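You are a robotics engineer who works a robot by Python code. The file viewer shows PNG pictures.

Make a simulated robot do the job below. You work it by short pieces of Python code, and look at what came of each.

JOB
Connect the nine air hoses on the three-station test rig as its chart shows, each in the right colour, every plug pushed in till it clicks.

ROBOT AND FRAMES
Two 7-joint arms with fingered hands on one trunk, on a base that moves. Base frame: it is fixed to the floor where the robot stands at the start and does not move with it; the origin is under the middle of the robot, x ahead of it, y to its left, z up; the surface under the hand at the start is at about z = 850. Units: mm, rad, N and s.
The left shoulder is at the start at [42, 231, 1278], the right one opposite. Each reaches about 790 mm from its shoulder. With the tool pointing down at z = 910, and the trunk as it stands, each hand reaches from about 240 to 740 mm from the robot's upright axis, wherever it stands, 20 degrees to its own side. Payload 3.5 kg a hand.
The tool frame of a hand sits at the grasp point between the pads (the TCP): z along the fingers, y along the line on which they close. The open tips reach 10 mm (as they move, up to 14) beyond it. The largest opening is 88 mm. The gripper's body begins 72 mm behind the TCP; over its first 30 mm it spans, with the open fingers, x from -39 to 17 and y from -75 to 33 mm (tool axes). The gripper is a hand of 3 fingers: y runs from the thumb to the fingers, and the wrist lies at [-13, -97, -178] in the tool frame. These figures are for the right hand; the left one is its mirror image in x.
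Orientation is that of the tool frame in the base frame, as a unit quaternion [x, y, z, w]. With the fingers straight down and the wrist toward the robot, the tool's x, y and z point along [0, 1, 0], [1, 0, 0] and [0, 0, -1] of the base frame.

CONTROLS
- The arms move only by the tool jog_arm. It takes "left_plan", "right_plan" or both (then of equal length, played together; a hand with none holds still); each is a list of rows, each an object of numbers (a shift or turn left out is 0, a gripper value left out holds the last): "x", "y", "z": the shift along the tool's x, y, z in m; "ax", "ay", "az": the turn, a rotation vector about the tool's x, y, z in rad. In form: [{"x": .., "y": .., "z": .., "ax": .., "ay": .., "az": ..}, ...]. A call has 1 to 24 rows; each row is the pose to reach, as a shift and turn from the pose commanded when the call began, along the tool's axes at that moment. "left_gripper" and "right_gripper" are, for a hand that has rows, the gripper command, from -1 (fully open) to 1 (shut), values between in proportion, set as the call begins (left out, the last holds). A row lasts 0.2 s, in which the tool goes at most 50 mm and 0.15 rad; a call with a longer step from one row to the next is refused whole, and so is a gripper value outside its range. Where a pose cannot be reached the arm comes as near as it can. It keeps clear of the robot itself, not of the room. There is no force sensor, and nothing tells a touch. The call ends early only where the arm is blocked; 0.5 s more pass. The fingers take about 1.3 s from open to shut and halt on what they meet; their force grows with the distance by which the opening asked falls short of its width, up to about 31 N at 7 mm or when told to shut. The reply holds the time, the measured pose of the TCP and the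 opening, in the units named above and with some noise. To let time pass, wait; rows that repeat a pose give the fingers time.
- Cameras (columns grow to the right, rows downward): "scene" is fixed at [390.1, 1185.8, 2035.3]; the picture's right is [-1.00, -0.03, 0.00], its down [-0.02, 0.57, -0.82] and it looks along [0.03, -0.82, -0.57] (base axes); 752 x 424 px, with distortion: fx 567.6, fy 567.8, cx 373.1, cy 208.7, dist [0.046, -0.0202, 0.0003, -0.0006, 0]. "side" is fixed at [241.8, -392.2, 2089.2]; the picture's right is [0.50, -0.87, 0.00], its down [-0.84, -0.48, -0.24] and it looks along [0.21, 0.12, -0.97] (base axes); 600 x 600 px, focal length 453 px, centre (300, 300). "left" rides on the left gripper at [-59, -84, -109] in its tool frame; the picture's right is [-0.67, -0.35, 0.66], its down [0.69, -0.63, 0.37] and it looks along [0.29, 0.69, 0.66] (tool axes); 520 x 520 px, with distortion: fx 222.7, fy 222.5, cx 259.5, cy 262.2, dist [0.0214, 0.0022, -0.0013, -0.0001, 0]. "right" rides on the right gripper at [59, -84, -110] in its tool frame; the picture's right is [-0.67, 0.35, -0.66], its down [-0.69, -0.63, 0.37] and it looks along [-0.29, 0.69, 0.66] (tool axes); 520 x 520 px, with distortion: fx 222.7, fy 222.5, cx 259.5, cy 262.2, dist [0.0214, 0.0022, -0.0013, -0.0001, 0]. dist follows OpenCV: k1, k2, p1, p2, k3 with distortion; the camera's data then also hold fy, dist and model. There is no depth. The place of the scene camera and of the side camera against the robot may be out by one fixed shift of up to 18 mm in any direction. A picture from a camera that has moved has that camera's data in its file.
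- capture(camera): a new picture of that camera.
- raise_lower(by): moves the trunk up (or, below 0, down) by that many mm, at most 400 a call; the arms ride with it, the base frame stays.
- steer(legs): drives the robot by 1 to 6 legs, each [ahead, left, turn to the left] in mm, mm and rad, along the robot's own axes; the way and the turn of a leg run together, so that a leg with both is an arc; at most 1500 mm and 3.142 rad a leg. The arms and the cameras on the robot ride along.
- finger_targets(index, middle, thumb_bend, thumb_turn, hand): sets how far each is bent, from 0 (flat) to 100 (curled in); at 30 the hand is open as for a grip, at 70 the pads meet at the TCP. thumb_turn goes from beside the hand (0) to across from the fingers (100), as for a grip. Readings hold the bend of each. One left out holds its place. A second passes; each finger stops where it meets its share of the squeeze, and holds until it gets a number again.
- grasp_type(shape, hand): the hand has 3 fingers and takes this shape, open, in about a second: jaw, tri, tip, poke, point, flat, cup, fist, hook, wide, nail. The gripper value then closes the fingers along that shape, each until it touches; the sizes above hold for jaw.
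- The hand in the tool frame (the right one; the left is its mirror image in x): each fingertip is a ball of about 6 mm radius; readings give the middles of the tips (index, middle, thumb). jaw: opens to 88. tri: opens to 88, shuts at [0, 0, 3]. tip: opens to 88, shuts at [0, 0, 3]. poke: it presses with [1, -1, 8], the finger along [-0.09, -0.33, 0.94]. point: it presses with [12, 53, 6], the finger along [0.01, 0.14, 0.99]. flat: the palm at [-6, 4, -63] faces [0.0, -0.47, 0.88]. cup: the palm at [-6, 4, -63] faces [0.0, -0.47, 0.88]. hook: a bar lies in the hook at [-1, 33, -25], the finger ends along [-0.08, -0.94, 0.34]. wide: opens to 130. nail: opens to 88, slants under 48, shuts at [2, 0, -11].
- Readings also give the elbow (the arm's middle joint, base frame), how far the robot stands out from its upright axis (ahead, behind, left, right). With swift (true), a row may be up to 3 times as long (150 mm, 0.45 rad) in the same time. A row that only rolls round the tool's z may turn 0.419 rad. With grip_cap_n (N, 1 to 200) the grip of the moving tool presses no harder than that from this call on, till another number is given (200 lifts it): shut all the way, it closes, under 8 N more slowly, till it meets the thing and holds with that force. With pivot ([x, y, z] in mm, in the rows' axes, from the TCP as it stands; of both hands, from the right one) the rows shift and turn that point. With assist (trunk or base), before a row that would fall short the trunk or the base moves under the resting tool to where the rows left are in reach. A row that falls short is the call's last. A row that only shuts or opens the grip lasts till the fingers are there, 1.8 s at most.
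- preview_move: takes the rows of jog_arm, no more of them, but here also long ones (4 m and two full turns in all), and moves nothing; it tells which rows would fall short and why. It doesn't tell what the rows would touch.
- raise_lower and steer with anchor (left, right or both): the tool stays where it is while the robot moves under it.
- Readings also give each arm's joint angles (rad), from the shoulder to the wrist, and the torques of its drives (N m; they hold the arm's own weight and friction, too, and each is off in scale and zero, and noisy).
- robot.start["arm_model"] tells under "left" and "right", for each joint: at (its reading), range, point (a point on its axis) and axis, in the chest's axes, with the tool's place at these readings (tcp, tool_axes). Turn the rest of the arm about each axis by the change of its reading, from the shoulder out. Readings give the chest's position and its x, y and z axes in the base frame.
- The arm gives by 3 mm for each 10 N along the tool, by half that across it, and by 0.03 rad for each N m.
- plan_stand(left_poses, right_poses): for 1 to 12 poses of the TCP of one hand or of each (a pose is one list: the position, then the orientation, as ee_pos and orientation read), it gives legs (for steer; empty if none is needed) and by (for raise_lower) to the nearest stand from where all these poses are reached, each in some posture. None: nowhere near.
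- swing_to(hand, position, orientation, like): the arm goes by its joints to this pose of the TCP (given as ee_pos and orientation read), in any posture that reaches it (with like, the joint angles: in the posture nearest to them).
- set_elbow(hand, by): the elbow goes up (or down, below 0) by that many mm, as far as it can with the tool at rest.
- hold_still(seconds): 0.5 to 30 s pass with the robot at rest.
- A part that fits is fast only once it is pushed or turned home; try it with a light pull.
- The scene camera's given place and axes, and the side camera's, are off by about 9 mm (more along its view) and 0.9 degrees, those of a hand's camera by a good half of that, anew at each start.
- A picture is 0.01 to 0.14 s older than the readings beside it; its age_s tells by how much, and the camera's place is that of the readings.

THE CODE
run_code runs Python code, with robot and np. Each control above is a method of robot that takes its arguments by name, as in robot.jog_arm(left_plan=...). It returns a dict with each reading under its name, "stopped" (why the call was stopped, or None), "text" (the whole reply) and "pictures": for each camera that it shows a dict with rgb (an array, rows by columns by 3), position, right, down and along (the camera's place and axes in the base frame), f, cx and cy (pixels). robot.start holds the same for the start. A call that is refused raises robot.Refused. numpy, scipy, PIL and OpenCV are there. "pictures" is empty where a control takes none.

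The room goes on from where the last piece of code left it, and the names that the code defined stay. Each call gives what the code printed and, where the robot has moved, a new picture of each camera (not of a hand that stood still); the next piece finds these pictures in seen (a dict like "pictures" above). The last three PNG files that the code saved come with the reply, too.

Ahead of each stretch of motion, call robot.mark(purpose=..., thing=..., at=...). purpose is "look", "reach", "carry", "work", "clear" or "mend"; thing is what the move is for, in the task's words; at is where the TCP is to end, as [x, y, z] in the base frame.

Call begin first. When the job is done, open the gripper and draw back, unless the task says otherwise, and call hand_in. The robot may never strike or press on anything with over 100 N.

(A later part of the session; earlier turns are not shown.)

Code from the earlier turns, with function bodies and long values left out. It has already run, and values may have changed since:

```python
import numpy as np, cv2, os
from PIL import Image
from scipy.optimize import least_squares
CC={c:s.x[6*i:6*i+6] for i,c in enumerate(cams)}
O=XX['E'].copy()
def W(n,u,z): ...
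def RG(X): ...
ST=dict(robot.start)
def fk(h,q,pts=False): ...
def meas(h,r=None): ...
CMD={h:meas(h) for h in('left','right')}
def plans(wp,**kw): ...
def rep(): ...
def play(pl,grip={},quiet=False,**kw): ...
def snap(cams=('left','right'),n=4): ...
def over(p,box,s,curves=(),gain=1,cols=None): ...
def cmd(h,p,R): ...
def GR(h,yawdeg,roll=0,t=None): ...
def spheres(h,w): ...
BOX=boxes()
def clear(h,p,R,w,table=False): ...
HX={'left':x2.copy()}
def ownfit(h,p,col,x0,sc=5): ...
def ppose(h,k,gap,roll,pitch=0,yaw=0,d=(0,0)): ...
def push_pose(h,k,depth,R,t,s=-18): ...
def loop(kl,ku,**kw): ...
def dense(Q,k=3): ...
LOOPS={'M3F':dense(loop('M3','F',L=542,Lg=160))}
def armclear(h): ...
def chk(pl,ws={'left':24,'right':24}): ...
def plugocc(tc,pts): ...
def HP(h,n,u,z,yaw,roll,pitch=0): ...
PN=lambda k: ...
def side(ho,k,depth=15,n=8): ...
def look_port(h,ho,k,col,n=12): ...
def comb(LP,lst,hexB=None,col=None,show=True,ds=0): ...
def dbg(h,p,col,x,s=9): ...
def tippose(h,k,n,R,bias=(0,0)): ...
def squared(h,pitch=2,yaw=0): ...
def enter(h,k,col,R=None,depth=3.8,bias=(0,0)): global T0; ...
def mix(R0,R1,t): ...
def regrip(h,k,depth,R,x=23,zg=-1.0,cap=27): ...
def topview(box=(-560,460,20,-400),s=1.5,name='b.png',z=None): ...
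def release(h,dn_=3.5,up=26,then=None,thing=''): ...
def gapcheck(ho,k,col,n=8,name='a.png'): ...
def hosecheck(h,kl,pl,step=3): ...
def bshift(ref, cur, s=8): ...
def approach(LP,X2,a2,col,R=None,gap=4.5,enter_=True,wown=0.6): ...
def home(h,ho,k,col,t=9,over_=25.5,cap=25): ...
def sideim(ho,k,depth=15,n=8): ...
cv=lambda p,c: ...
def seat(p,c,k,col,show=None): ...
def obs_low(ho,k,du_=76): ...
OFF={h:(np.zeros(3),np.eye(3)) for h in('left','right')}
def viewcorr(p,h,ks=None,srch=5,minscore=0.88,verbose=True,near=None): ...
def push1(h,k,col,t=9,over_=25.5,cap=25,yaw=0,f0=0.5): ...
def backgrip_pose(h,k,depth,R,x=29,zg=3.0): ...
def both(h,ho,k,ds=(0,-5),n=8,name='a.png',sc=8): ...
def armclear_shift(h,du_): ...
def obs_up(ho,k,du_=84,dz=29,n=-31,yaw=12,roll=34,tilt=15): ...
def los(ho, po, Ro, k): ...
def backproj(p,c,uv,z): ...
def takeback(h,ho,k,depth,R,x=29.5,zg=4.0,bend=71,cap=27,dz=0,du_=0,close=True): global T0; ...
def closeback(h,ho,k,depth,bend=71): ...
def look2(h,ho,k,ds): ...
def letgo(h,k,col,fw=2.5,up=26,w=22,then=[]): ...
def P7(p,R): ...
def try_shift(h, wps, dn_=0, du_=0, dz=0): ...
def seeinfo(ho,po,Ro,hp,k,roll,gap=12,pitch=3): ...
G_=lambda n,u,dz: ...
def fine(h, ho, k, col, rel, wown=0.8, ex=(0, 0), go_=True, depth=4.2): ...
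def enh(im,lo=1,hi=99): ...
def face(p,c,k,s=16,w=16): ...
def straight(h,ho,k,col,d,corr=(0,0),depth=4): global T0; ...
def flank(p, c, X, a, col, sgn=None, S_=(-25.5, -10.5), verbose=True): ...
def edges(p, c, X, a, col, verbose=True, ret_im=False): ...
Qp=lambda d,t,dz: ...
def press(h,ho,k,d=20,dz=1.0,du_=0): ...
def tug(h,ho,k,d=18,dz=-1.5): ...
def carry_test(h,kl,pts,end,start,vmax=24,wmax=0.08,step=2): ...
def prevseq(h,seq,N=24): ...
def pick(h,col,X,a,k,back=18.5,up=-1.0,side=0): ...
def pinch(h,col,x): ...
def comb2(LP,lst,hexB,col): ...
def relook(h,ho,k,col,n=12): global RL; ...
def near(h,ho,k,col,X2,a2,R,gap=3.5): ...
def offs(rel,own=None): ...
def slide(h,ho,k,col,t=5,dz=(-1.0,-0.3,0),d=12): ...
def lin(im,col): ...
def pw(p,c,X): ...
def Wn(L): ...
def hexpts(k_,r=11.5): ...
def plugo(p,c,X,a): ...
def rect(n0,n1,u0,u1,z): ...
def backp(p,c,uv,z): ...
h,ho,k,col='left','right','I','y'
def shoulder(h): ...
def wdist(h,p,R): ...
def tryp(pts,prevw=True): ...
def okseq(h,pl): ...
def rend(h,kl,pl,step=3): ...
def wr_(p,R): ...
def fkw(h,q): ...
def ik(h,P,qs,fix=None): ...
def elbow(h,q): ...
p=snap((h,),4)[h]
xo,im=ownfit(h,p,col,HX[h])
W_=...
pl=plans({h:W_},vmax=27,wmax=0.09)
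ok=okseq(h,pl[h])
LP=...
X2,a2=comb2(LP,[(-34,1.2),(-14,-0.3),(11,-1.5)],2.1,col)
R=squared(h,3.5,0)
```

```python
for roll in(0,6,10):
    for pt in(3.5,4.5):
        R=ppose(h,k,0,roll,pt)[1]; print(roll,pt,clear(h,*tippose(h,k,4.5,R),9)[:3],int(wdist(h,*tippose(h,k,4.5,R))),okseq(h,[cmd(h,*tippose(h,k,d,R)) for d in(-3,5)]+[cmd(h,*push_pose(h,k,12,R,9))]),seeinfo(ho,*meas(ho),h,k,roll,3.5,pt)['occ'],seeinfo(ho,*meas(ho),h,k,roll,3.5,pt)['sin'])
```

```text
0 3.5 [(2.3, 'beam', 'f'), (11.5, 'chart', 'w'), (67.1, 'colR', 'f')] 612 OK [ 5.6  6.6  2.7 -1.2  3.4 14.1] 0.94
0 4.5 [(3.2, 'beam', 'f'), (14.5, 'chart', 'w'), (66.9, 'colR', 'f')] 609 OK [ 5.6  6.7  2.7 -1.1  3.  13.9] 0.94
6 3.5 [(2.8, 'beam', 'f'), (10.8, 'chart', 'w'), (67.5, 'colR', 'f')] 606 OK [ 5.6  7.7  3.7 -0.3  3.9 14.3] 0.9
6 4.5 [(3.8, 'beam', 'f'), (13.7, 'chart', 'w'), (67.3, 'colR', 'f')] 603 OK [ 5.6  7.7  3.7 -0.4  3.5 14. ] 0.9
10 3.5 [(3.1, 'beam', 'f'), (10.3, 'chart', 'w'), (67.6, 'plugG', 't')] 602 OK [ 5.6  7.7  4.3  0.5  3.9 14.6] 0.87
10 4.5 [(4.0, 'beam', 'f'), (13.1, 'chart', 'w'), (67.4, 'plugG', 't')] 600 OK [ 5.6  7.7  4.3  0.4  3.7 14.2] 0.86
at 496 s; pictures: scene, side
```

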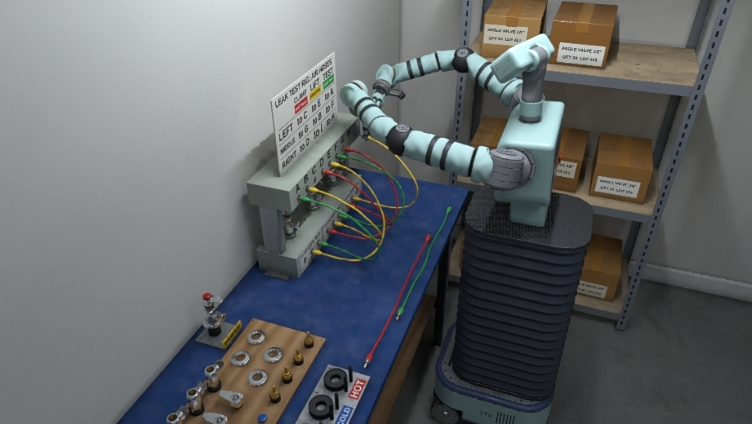

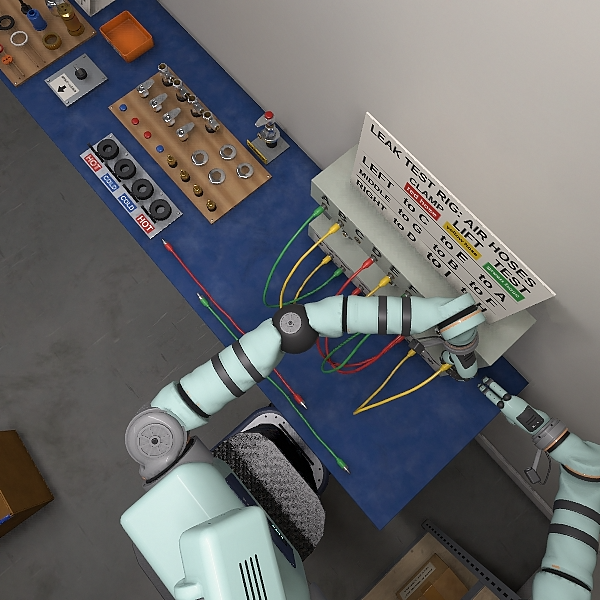

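```python
S=snap(('right','scene'),6); p=S['right']; c,_=viewcorr(p,'right',verbose=False)
print(BOX)
P_,r_,K_=spheres(h,9); pm,Rm=meas(h); Q=pm+P_@Rm.T; i=np.where(K_=='w')[0]; print([(RG(Q[j]).round(),r_[j]) for j in i[::3]])
cn=BOX['chart'][0][0]; cz=BOX['chart'][2]
ln=np.array([W(cn,u,z) for u in np.linspace(BOX['chart'][1][0],BOX['chart'][1][1],8) for z in np.linspace(cz[0],cz[1],12)])
a=over(p,(200,40,460,300),3,[pw(p,c,ln),pw(p,c,np.array([W(n,160,1330) for n in np.arange(-100,cn+1,10)]))],1.3,[(255,0,255),(0,255,255)])
b=over(S['scene'],(280,50,410,180),6,[pw(S['scene'],CC['scene'],ln)],1.3)
Image.fromarray(np.hstack([a,b])).save('a.png')
```

```text
{'base': ((0.3, 150), (-270, 270), (850, 930.5)), 'beam': ((0.3, 150), (-270, 270), (1100, 1176)), 'chart': ((60, 66), (-210, 210), (1176, 1418)), 'colL': ((50, 112), (-268, -238), (930, 1100)), 'colR': ((50, 112), (238, 268), (930, 1100)), 'board': ((-190, 42), (-900, -474), (850, 905)), 'taps': ((-352, -232), (-900, -545), (850, 905)), 'spout-170': ((35, 60), (-182, -158), (970, 994)), 'lever-170': ((26, 60), (-177, -163), (1036, 1044)), 'valve-170': ((49, 100), (-195, -145), (930, 1100)), 'spout0': ((35, 60), (-12, 12), (970, 994)), 'lever0': ((26, 60), (-7, 7), (1036, 1044)), 'valve0': ((49, 100), (-25, 25), (930, 1100)), 'spout170': ((35, 60), (158, 182), (970, 994)), 'lever170': ((26, 60), (163, 177), (1036, 1044)), 'valve170': ((49, 100), (145, 195), (930, 1100))}
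[(array([ -32.,  175., 1258.]), np.float64(34.0))]
at 496 s; pictures: a.png
```

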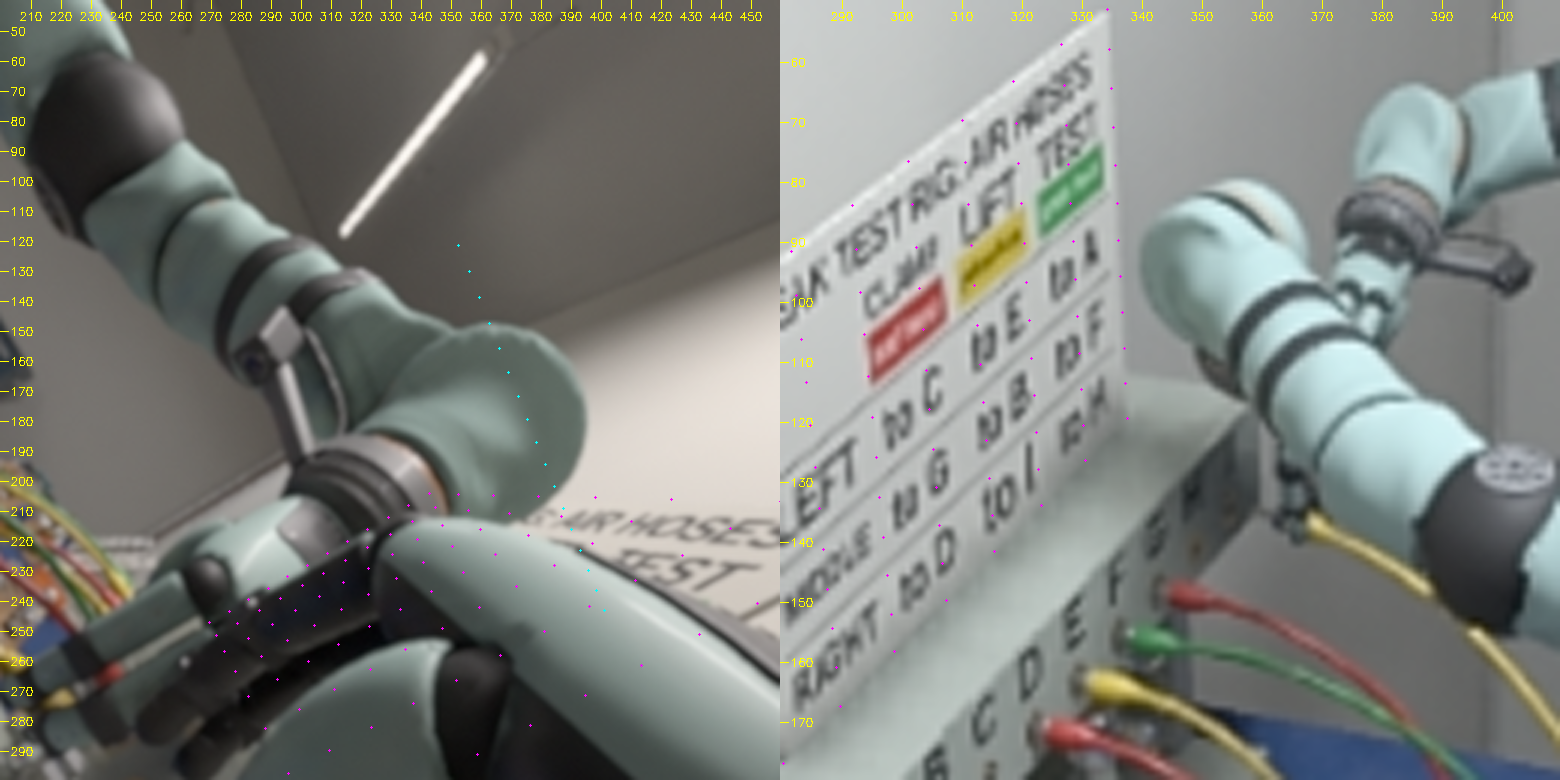

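```python
def jpts(h,q):
    _,_,Ps,As=fk(h,q,True); Ca=np.array(ST['chest axes']).T; return [RG(np.array(ST['chest position'])+Ca@P_) for P_ in Ps],[RG(O+Ca@A_) for A_ in As]
q0=np.array(ST[h+'_joint angles']); Ps,As=jpts(h,q0); print([P_.round() for P_ in Ps[4:]],[A_.round(2) for A_ in As[4:]])
for u_ in(60,90,120,150):
    s=least_squares(lambda x:(pw(S['scene'],CC['scene'],W(x[0],u_,x[1]))[0]-[340,93]),[0,1300]); print('scene',u_,s.x.round())
for uv in((395,180),(385,200)):
  for u_ in(120,150,180):
    s=least_squares(lambda x:(pw(p,c,W(x[0],u_,x[1]))[0]-uv),[0,1300]); print('right',uv,u_,s.x.round())
for roll,pt in((7,4.2),(7,5.5),(12,5)):
    R=ppose(h,k,0,roll,pt)[1]; q,e=ik(h,tippose(h,k,4.5,R),q0); Ps,As=jpts(h,q); print(roll,pt,q.round(2),e.round(1),[P_.round() for P_ in Ps[5:]],As[5].round(2))
```

```text
[array([-171.,    9., 1279.]), array([ -34.,  143., 1311.]), array([ -34.,  171., 1263.])] [array([-0.71, -0.69, -0.16]), array([ 0.24, -0.97, -0.  ]), array([ 0.01, -0.51,  0.86])]
scene 60 [ -23. 1343.]
scene 90 [  -9. 1330.]
scene 120 [   5. 1316.]
scene 150 [  18. 1303.]
right (395, 180) 120 [  -7. 1375.]
right (395, 180) 150 [ -15. 1356.]
right (395, 180) 180 [ -22. 1338.]
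right (385, 200) 120 [  11. 1353.]
right (385, 200) 150 [   1. 1337.]
right (385, 200) 180 [  -8. 1321.]
7 4.2 [ 1.67  0.29 -1.01  0.52 -1.59  1.66  1.61] 0.0 [array([   1.,  105., 1284.]), array([  -4.,  143., 1245.])] [ 0.04 -0.97 -0.24]
7 5.5 [ 1.65  0.32 -1.    0.59 -1.6   1.63  1.64] 0.0 [array([  -3.,  105., 1284.]), array([  -6.,  143., 1244.])] [ 0.07 -0.97 -0.24]
12 5 [ 1.6   0.34 -0.95  0.62 -1.56  1.6   1.63] 0.0 [array([  -0.,   91., 1273.]), array([  -5.,  133., 1237.])] [ 0.06 -0.94 -0.33]
at 496 s; pictures: none, as the robot has not moved
```

```python
R=ppose(h,k,0,8,4.8)[1]
near(h,ho,k,col,X2,a2,R,gap=4); rep()
```

```text
[(-1.3, 'beam', 'f'), (8.7, 'chart', 'w'), (62.1, 'colR', 'f')]
left actual [ -39.1   223.05 1120.61] off [-0.78  0.99  0.33] [ 4.29 -0.8  -1.25]
left shoulder [17.6  -2.13 -3.87] pitch,yaw [-11.98  -0.39] +- [0.46 0.17] at s=-18 [-0.01 -2.01 -0.13] rms 0.65
relief mid [0.15 0.17 0.16 0.15 0.2 ] half [3.9 4.  4.2 4.4 4.7] flank [ 0.01  0.05  0.1   0.09  0.02 -0.    0.08  0.13  0.11  0.08  0.06  0.05  0.06  0.11  0.15] w [1. 1. 1. 1. 1. 1. 1. 1. 1. 1. 1. 1. 1. 1. 1.]
  flank only: slope 0.3 tip 0.22 | all: slope -0.2 at -20 0.09 tip -0.01 (toward fingers)
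model tip [  -5.79  221.18 1122.18] axis [0.1 4.7] model cross 0.6 toward fingers: edges 0.77 colour fit 2.14 e_f [-0.06  0.74  0.67] e_cross [ 0.08  0.3  -0.95] ['I', 'R3']
left nuz [ -38.4  223.  1120.8] err [-0.1  1.   0.5] rot(mrad) [-1. -2. -3.] w 11.1 q [1.607, 0.374, -0.986, 0.731, -1.581, 1.59, 1.723] elbow [-258.  -47. 1240.]
right nuz [ -31.3  304.2 1153.5] err [-0.3  0.2  0.1] rot(mrad) [-6.  1. -1.] w 24.5 q [1.812, 0.963, -1.962, 1.103, -0.065, 1.361, 0.763] elbow [-303.  554. 1317.]
clock 497.7 chest [-614.4  181.1 1219. ]
at 498 s; pictures: scene, left, side, b.png, a.png
```

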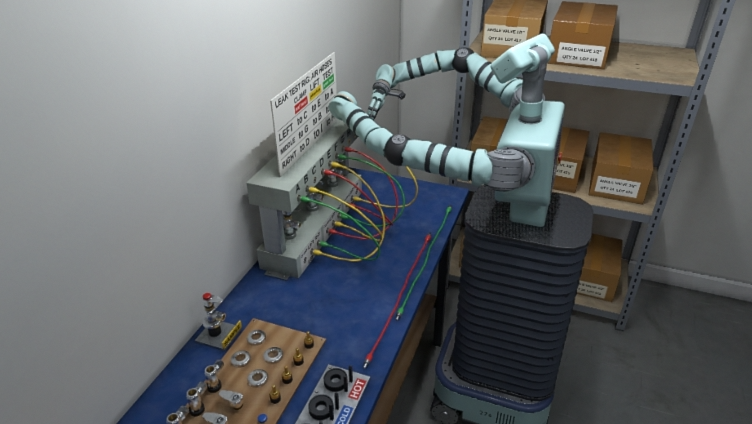

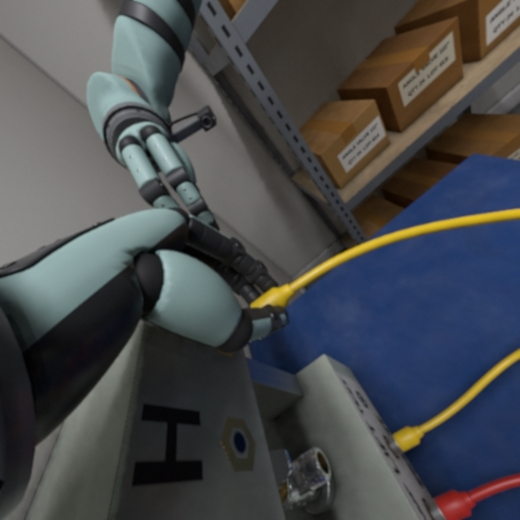

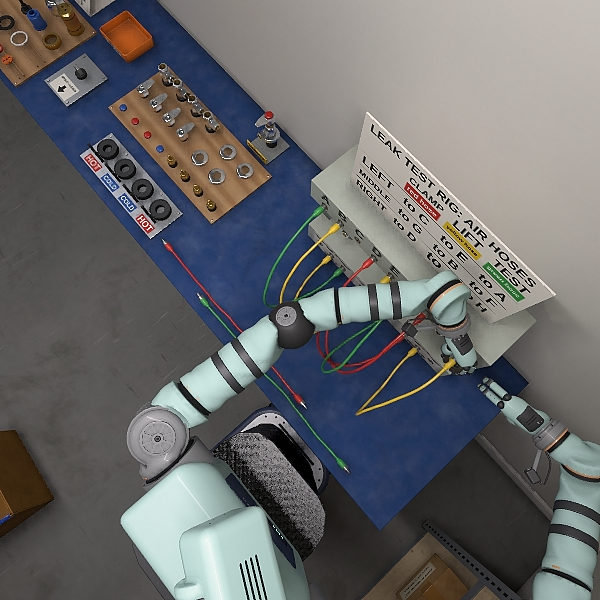

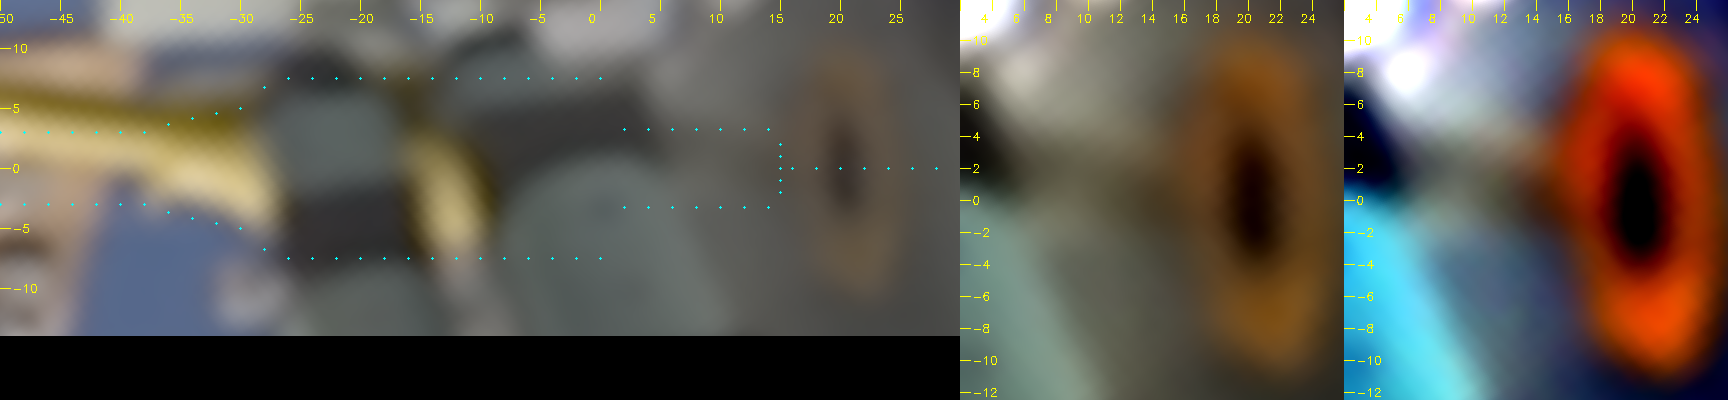

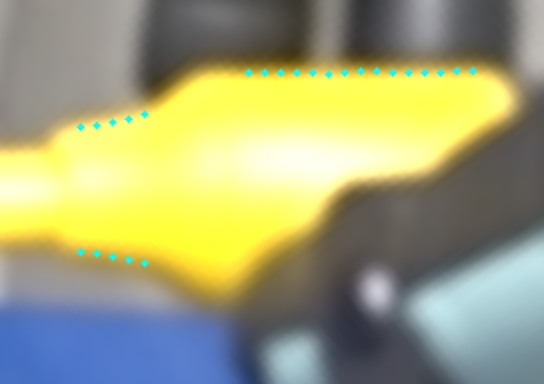

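```python
o=offs(1.3,0.7); print(o)
r=straight(h,ho,k,col,RL['gap']+4.2,-o*0.9)
```

```text
[ 1.71 -0.83]
left shoulder [17.74 -2.14 -3.8 ] pitch,yaw [-10.26  -0.41] +- [0.46 0.17] at s=-18 [ 0.03 -2.01 -0.6 ] rms 0.65
hand pushes (n,u,z) [ 4.06 -1.14 -1.19] res [ 1.26 -0.53 -0.68 -0.27 -0.05  0.02  0.04]
TCP [ -29.2  220.9 1121.8] lag [-0.1 -0.7  0.5] depth 3.9 tip [ 218.8 1125.3] w 11.0 [[-4.0, 9.9, 3.0], [8.0, 9.9, 3.0], [-1.1, -11.7, 2.0]]
at 499 s; pictures: scene, left, side, t.png, a.png
```

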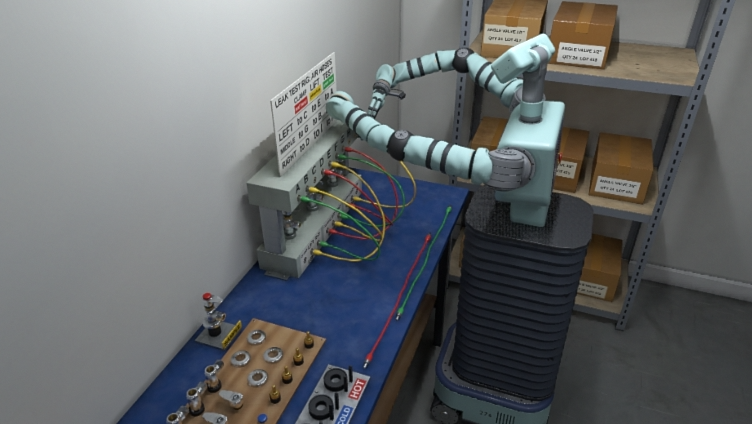

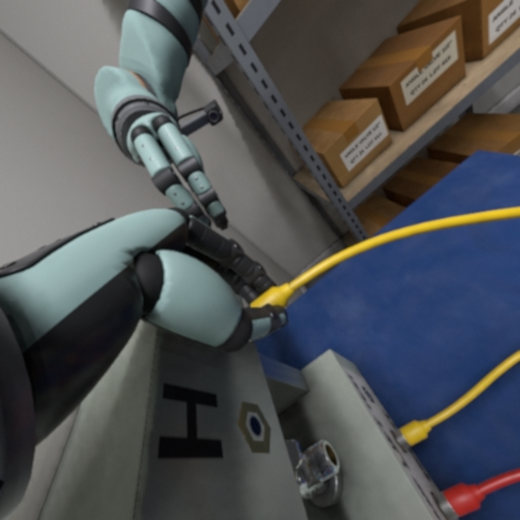

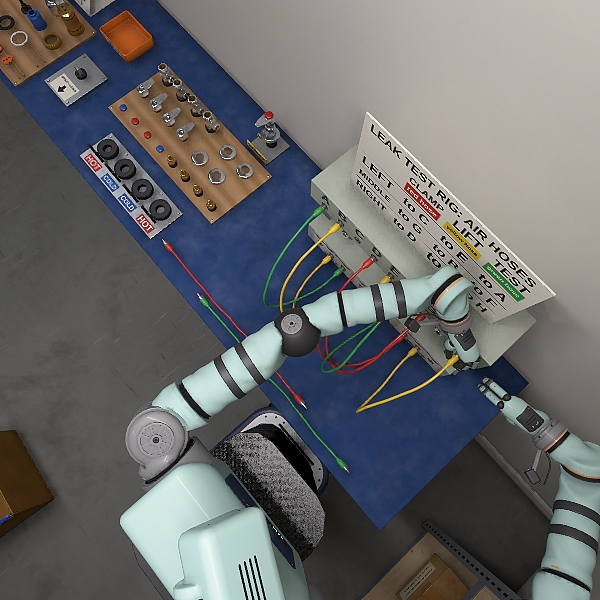

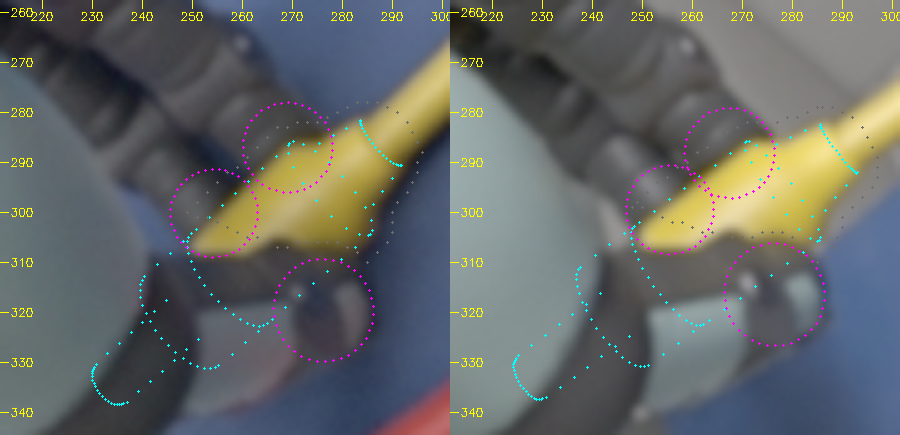

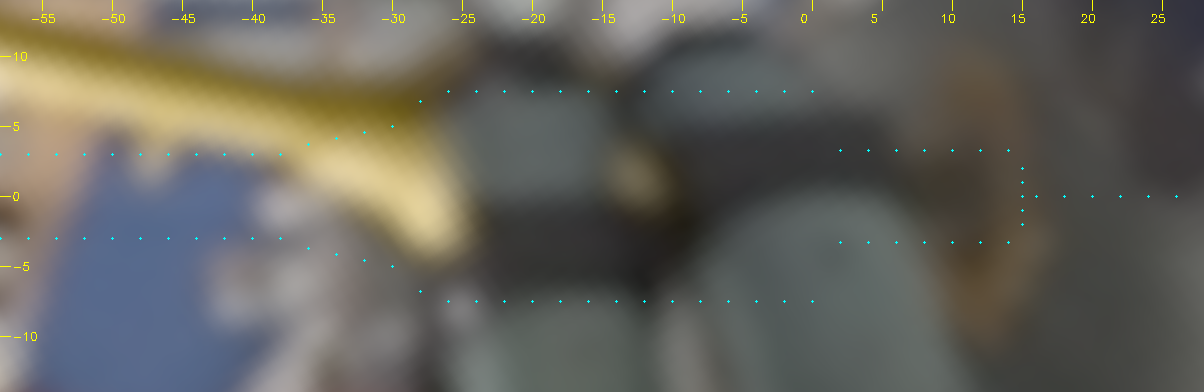

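```python
R=OFF[h][1]@CMD[h][1]; print([clear(h,*push_pose(h,k,d,R,t),9)[0] for d,t in((6,4),(8.5,8),(10,10))])
d_=slide(h,ho,k,col,t=10,dz=(-0.3,0.2,0.4)); print(d_); q,co=side(ho,k,9)
```

```text
[(6.2, 'beam', 'f'), (7.3, 'beam', 'f'), (7.0, 'beam', 'f')]
[(6.0, 'beam', 'f'), (37.8, 'chart', 'w'), (61.6, 'colR', 'f')] [1.6 0.4 1.9]
left shoulder [16.43 -2.15 -0.13] pitch,yaw [ 0.8  -1.06] +- [0.41 0.17] at s=-18 [-1.57 -1.82 -0.38] rms 0.58
hand pushes (n,u,z) [ 7.82 -1.14  0.92] res [ 0.09 -1.07  0.88  0.08 -0.24  0.12 -0.11]
TCP [ -24.4  220.4 1124.5] lag [-2.8 -1.5  0.6] depth 7.1 tip [ 218.3 1127. ] w 10.4 [[-4.0, 9.9, 3.0], [8.0, 9.9, 3.0], [-2.6, -10.4, 2.4]]
7.114929318546807
at 501 s; pictures: scene, left, side, t.png, a.png
```

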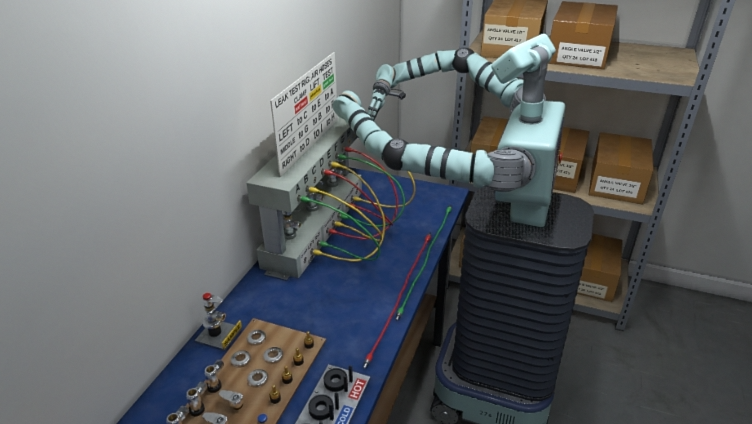

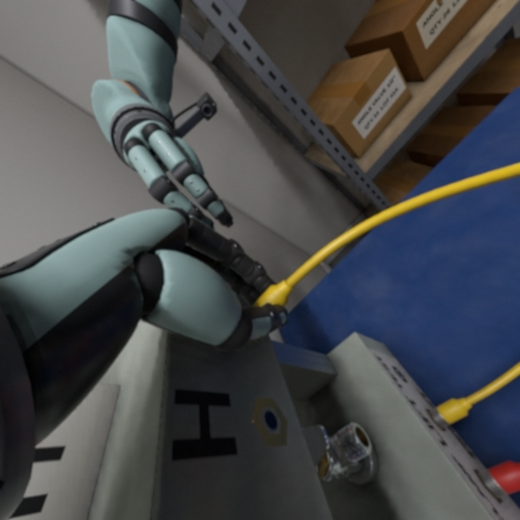

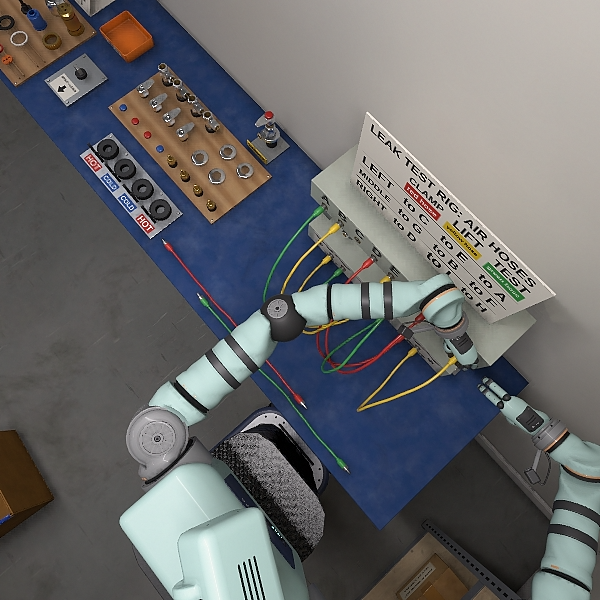

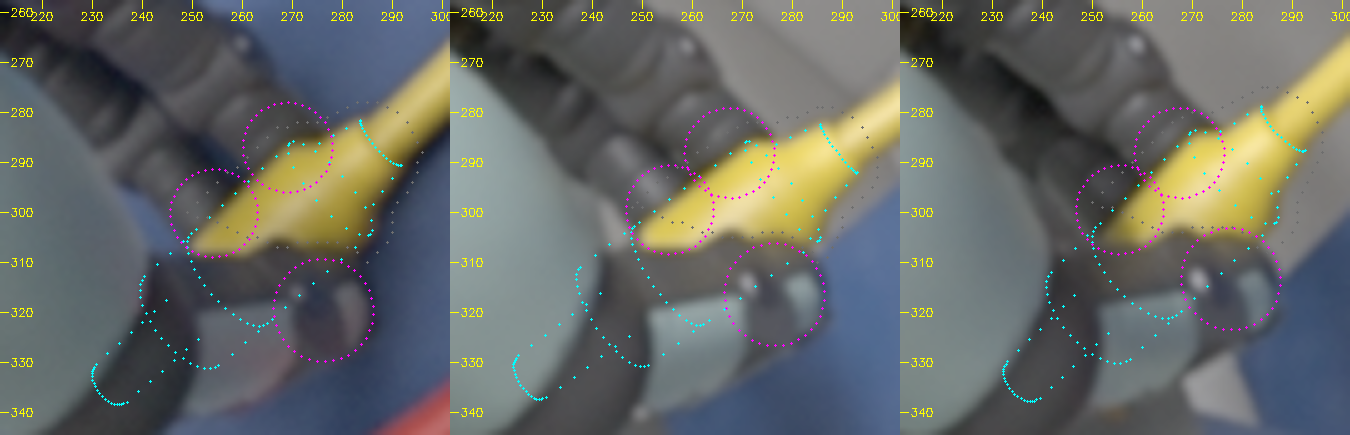

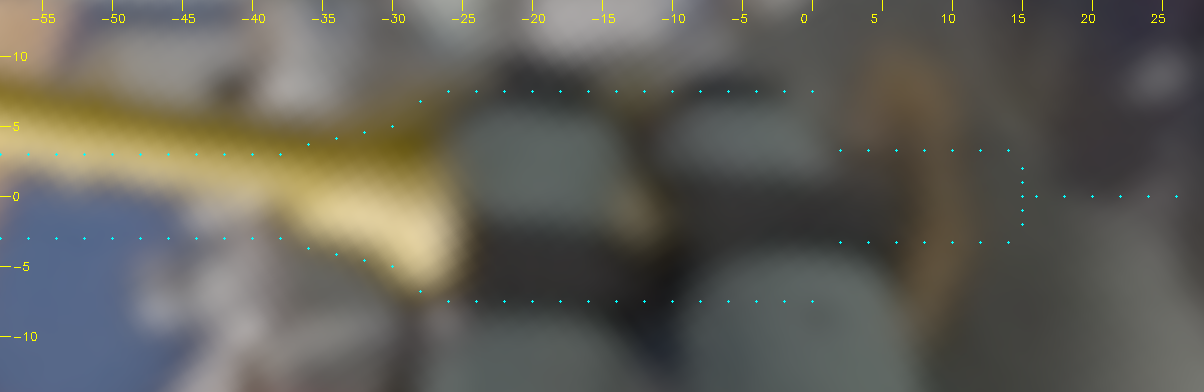

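```python
takeback(h,ho,k,8.2,GR(h,0,8,10),dz=0.0,x=30)
```

```text
shift [-15.8  -2.2   0.4] turn 4.9 [(10.1, 'beam', 'f'), (57.6, 'chart', 'w'), (64.7, 'colR', 'f')]
open at [ -37.1  217.6 1124.4] wanted [ -37.3  219.7 1124.3]
hand pushes (n,u,z) [ 2.7  -0.24 -1.5 ] res [ 0.11 -0.1  -0.09 -0.44  0.07  0.01 -0.06]
[[-5.2, 8.8, 3.5], [9.5, 15.9, 3.9], [-0.4, -6.9, 3.5]] [66.0, 61.0, 71.0, 100.0] 504.2
TCP [ -37.8  217.2 1125. ] lag [-0.5 -2.6  0.7] pinch [ -40.   218.7 1121.2] port [ 220.  1122.4]
at 504 s; pictures: scene, left, side, b.png, a.png
```

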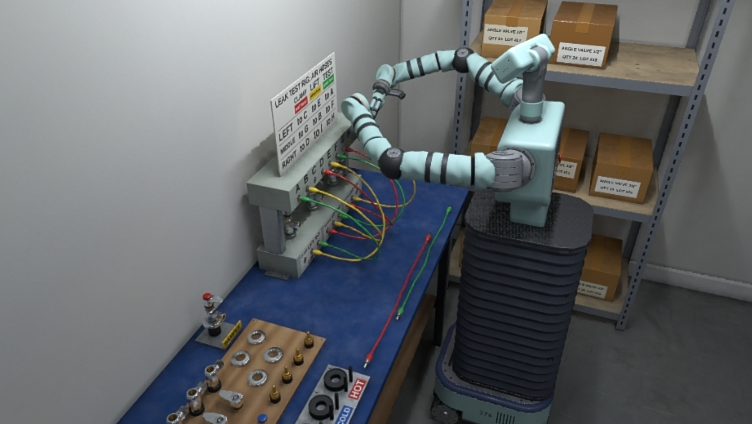

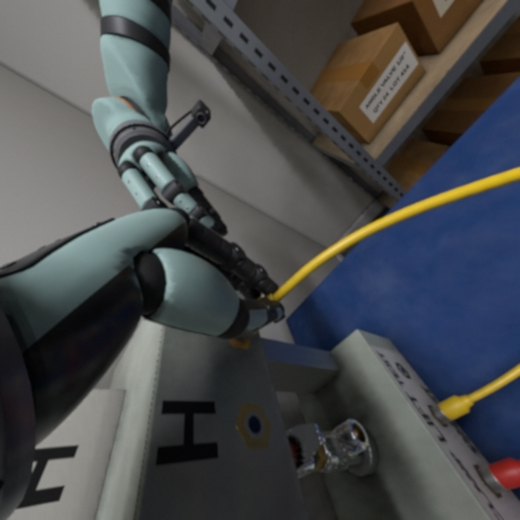

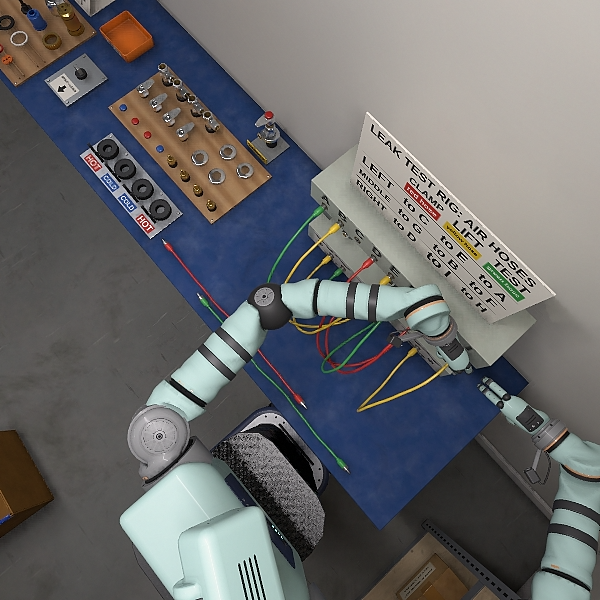

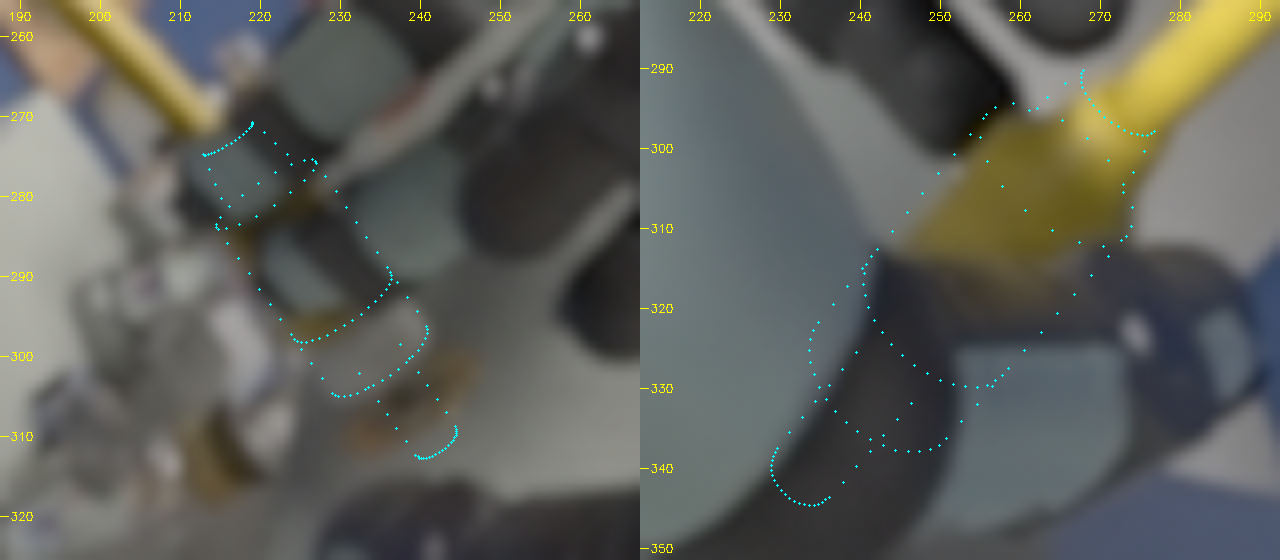

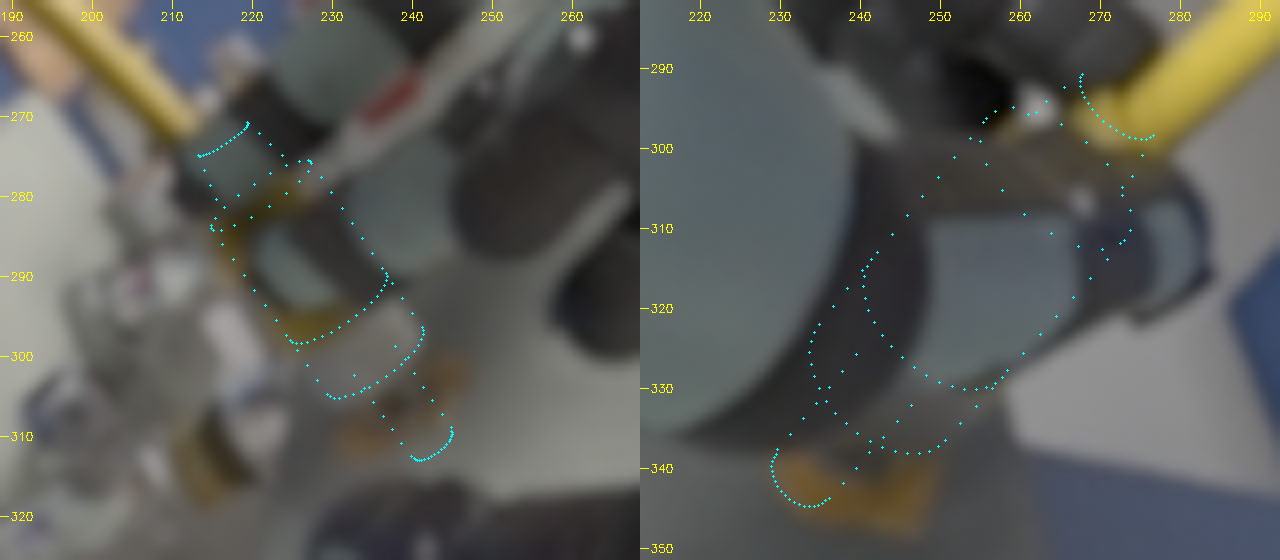

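```python
S,C=press(h,ho,k,d=20.5,dz=1.8,du_=0.2)
```

```text
hand pushes (n,u,z) [21.59 -1.11 -1.13] res [ 1.59 -2.85  1.18  0.18 -0.61  0.35 -0.42]
[[-5.0, 7.8, 4.3], [9.5, 15.9, 3.9], [-3.0, -8.2, 1.4]] [66.0, 61.0, 68.0, 100.0] 506.0
TCP [ -26.4  218.3 1128.5] lag [-9.6 -1.7  2.4] pinch [ -29.9  218.6 1125. ] port [ 220.  1122.4]
at 506 s; pictures: scene, right, left, side, a.png
```

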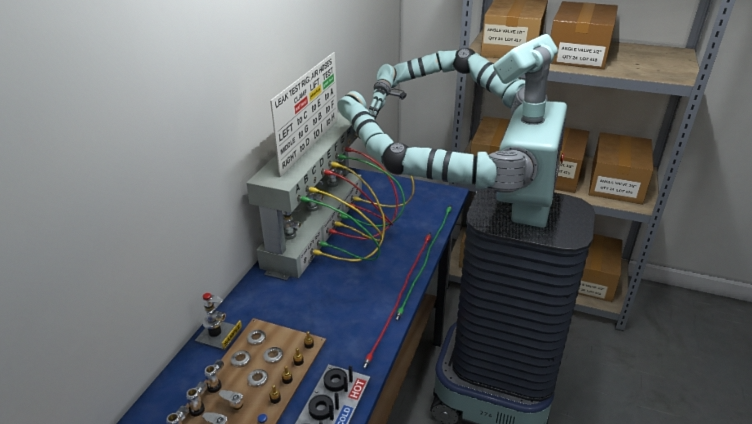

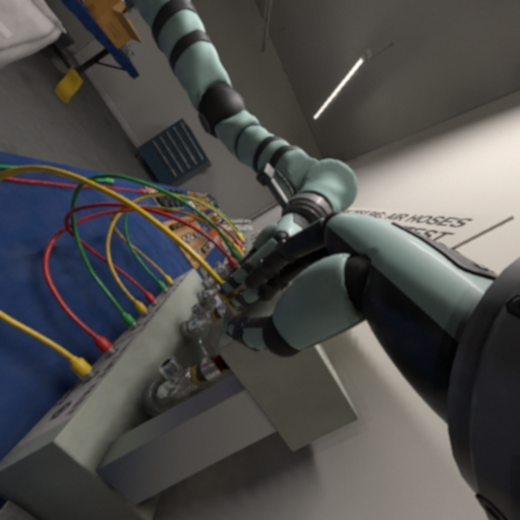

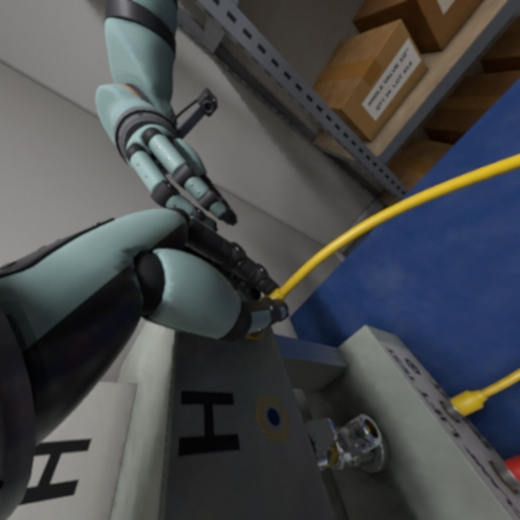

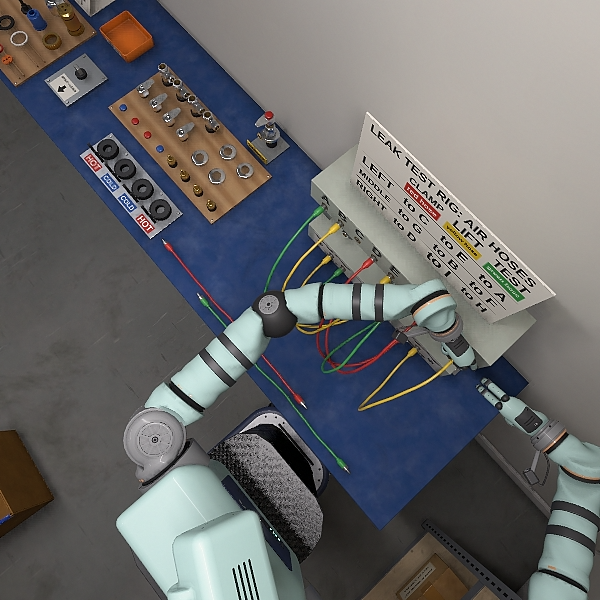

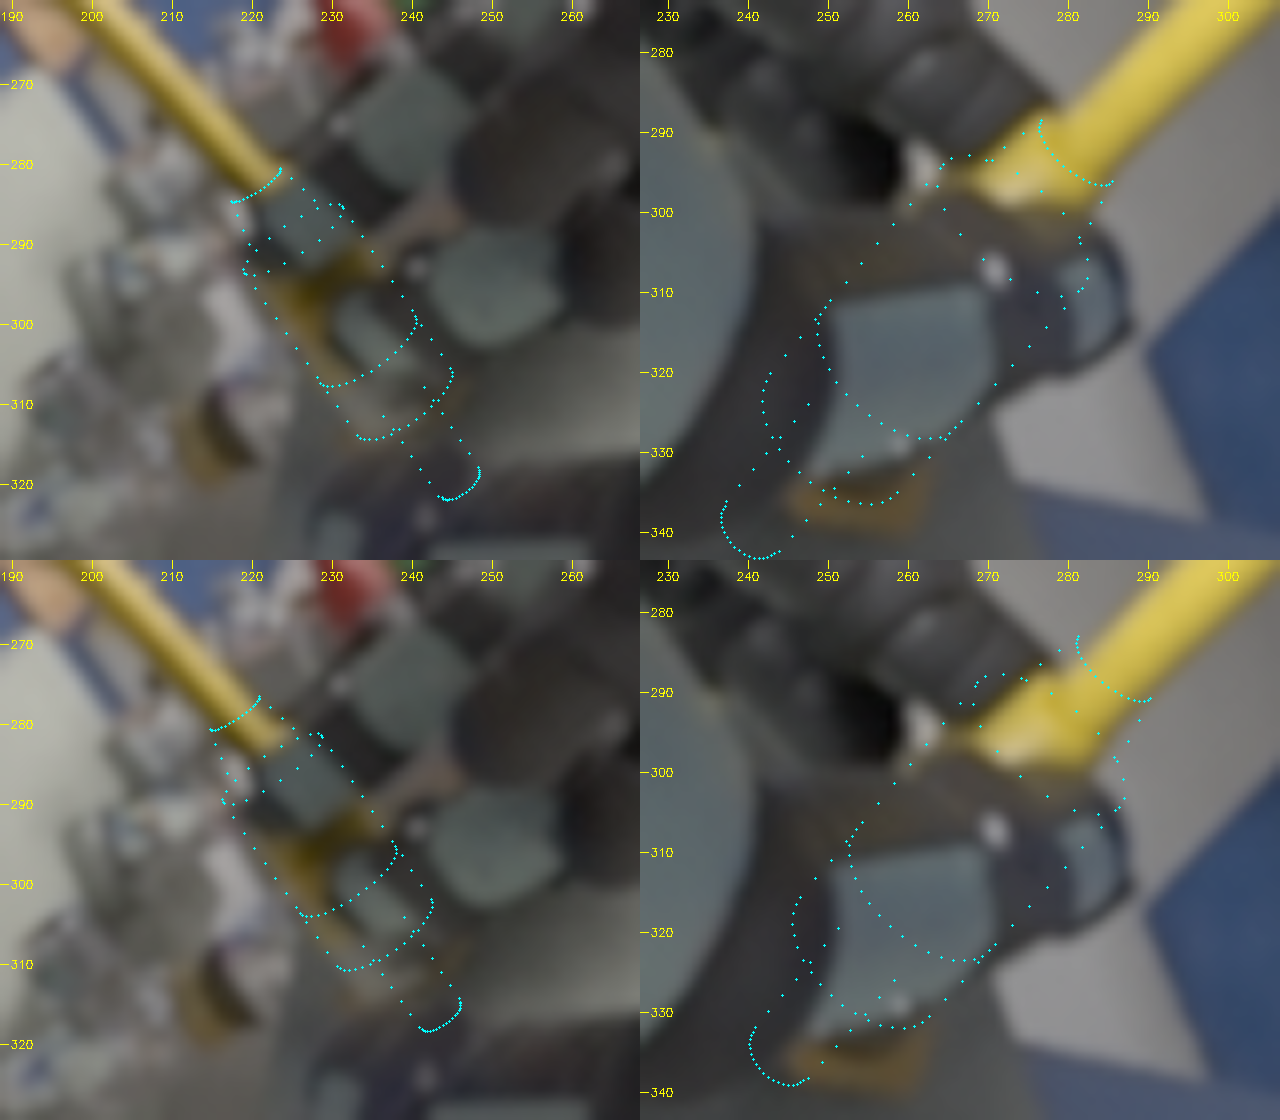

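```python
S,C=tug(h,ho,k,d=18,dz=-1.6)
```

```text
hand pushes (n,u,z) [-5.49  0.31 -4.31] res [-0.28  1.21 -0.61  0.05  0.22 -0.15  0.09]
[[-8.9, 6.4, 4.3], [8.8, 11.1, 3.0], [-1.0, -8.5, 2.1]] [68.0, 65.0, 68.0, 100.0] 507.5
TCP [ -32.6  218.3 1125. ] lag [ 2.3 -1.6  0.5] pinch [ -36.8  217.9 1120.9] port [ 220.  1122.4]
at 508 s; pictures: scene, right, left, side, a.png
```

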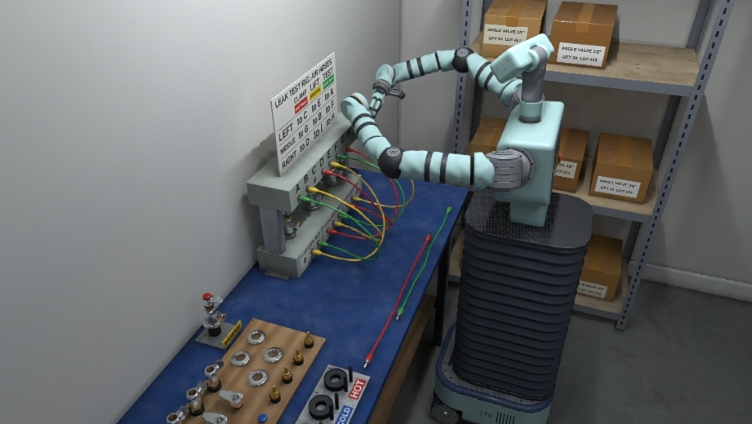

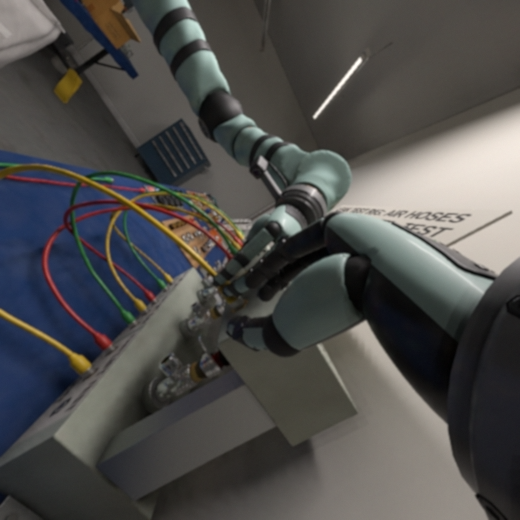

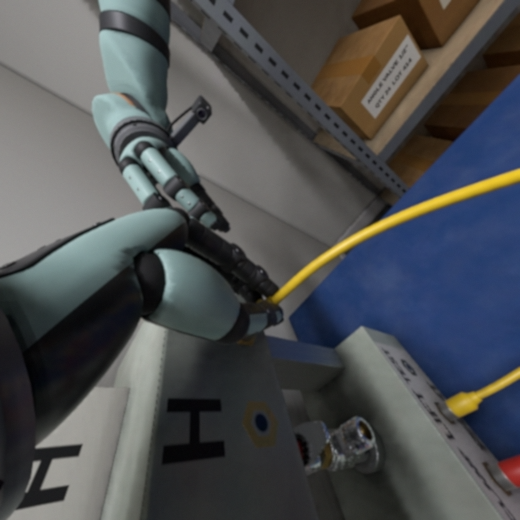

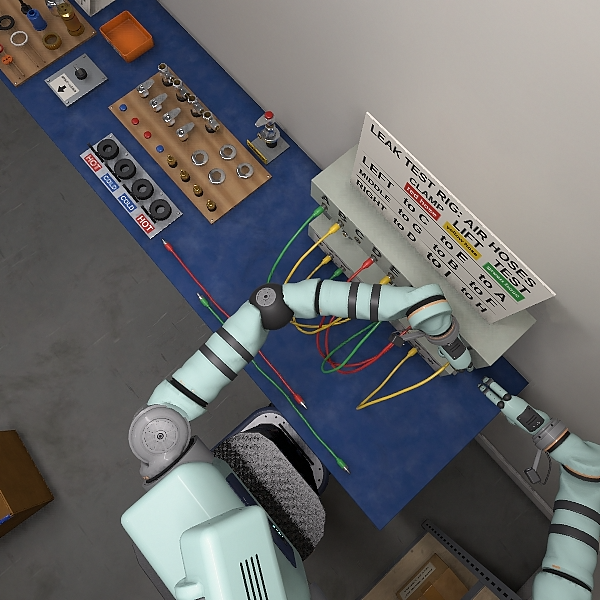

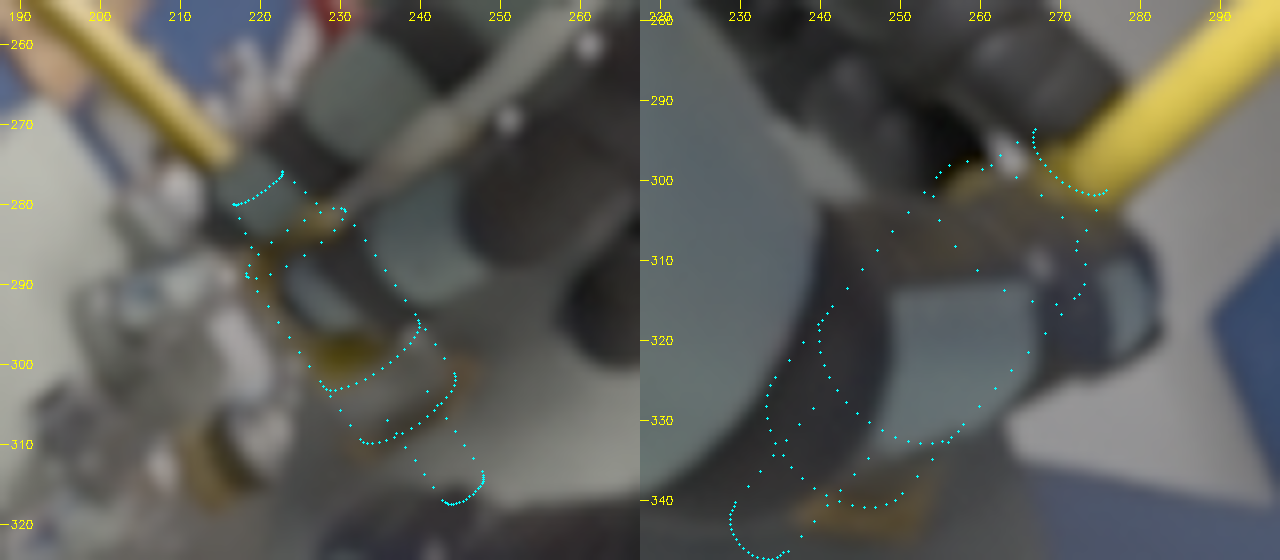

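```python
letgo(h,k,col,w=22)
q,co=gapcheck(ho,k,col,n=12)
for k_,cl in (('I','y'),('G','r'),('R2','y'),('R1','r')): seat(q,co,k_,cl)
LOOPS['R2I']=dense(loop('R2','I',L=542,Lg=160))
P=topview(); rep()
```

```text
I right shoulder n -0.0 lat [-0.6  0.5] [-1.5  2.4] dist 242.0 behind 21.0 rms 0.78
G right shoulder n -4.16 lat [0.3 1. ] [-0.7  0.3] dist 344.0 behind 15.0 rms 2.68
R2 right shoulder n 0.21 lat [-1.5  1. ] [0.2 2. ] dist 410.0 behind 12.0 rms 0.75
R1 right shoulder n -0.61 lat [-0.9  0.9] [-0.1  1.4] dist 442.0 behind 11.0 rms 0.63
left nuz [ -39.4  213.7 1148.2] err [-0.3 -1.5 -1.3] rot(mrad) [-4.  0. -2.] w 23.3 q [1.553, 0.555, -0.958, 1.157, -1.689, 1.325, 1.998] elbow [-261. -107. 1242.]
right nuz [ -31.1  303.9 1153.4] err [-0.1 -0.1 -0. ] rot(mrad) [-6. -1. -0.] w 24.5 q [1.812, 0.963, -1.962, 1.101, -0.066, 1.363, 0.763] elbow [-302.  556. 1318.]
clock 509.3 chest [-615.6  179.8 1219.2]
at 509 s; pictures: scene, left, side, a.png, b.png
```

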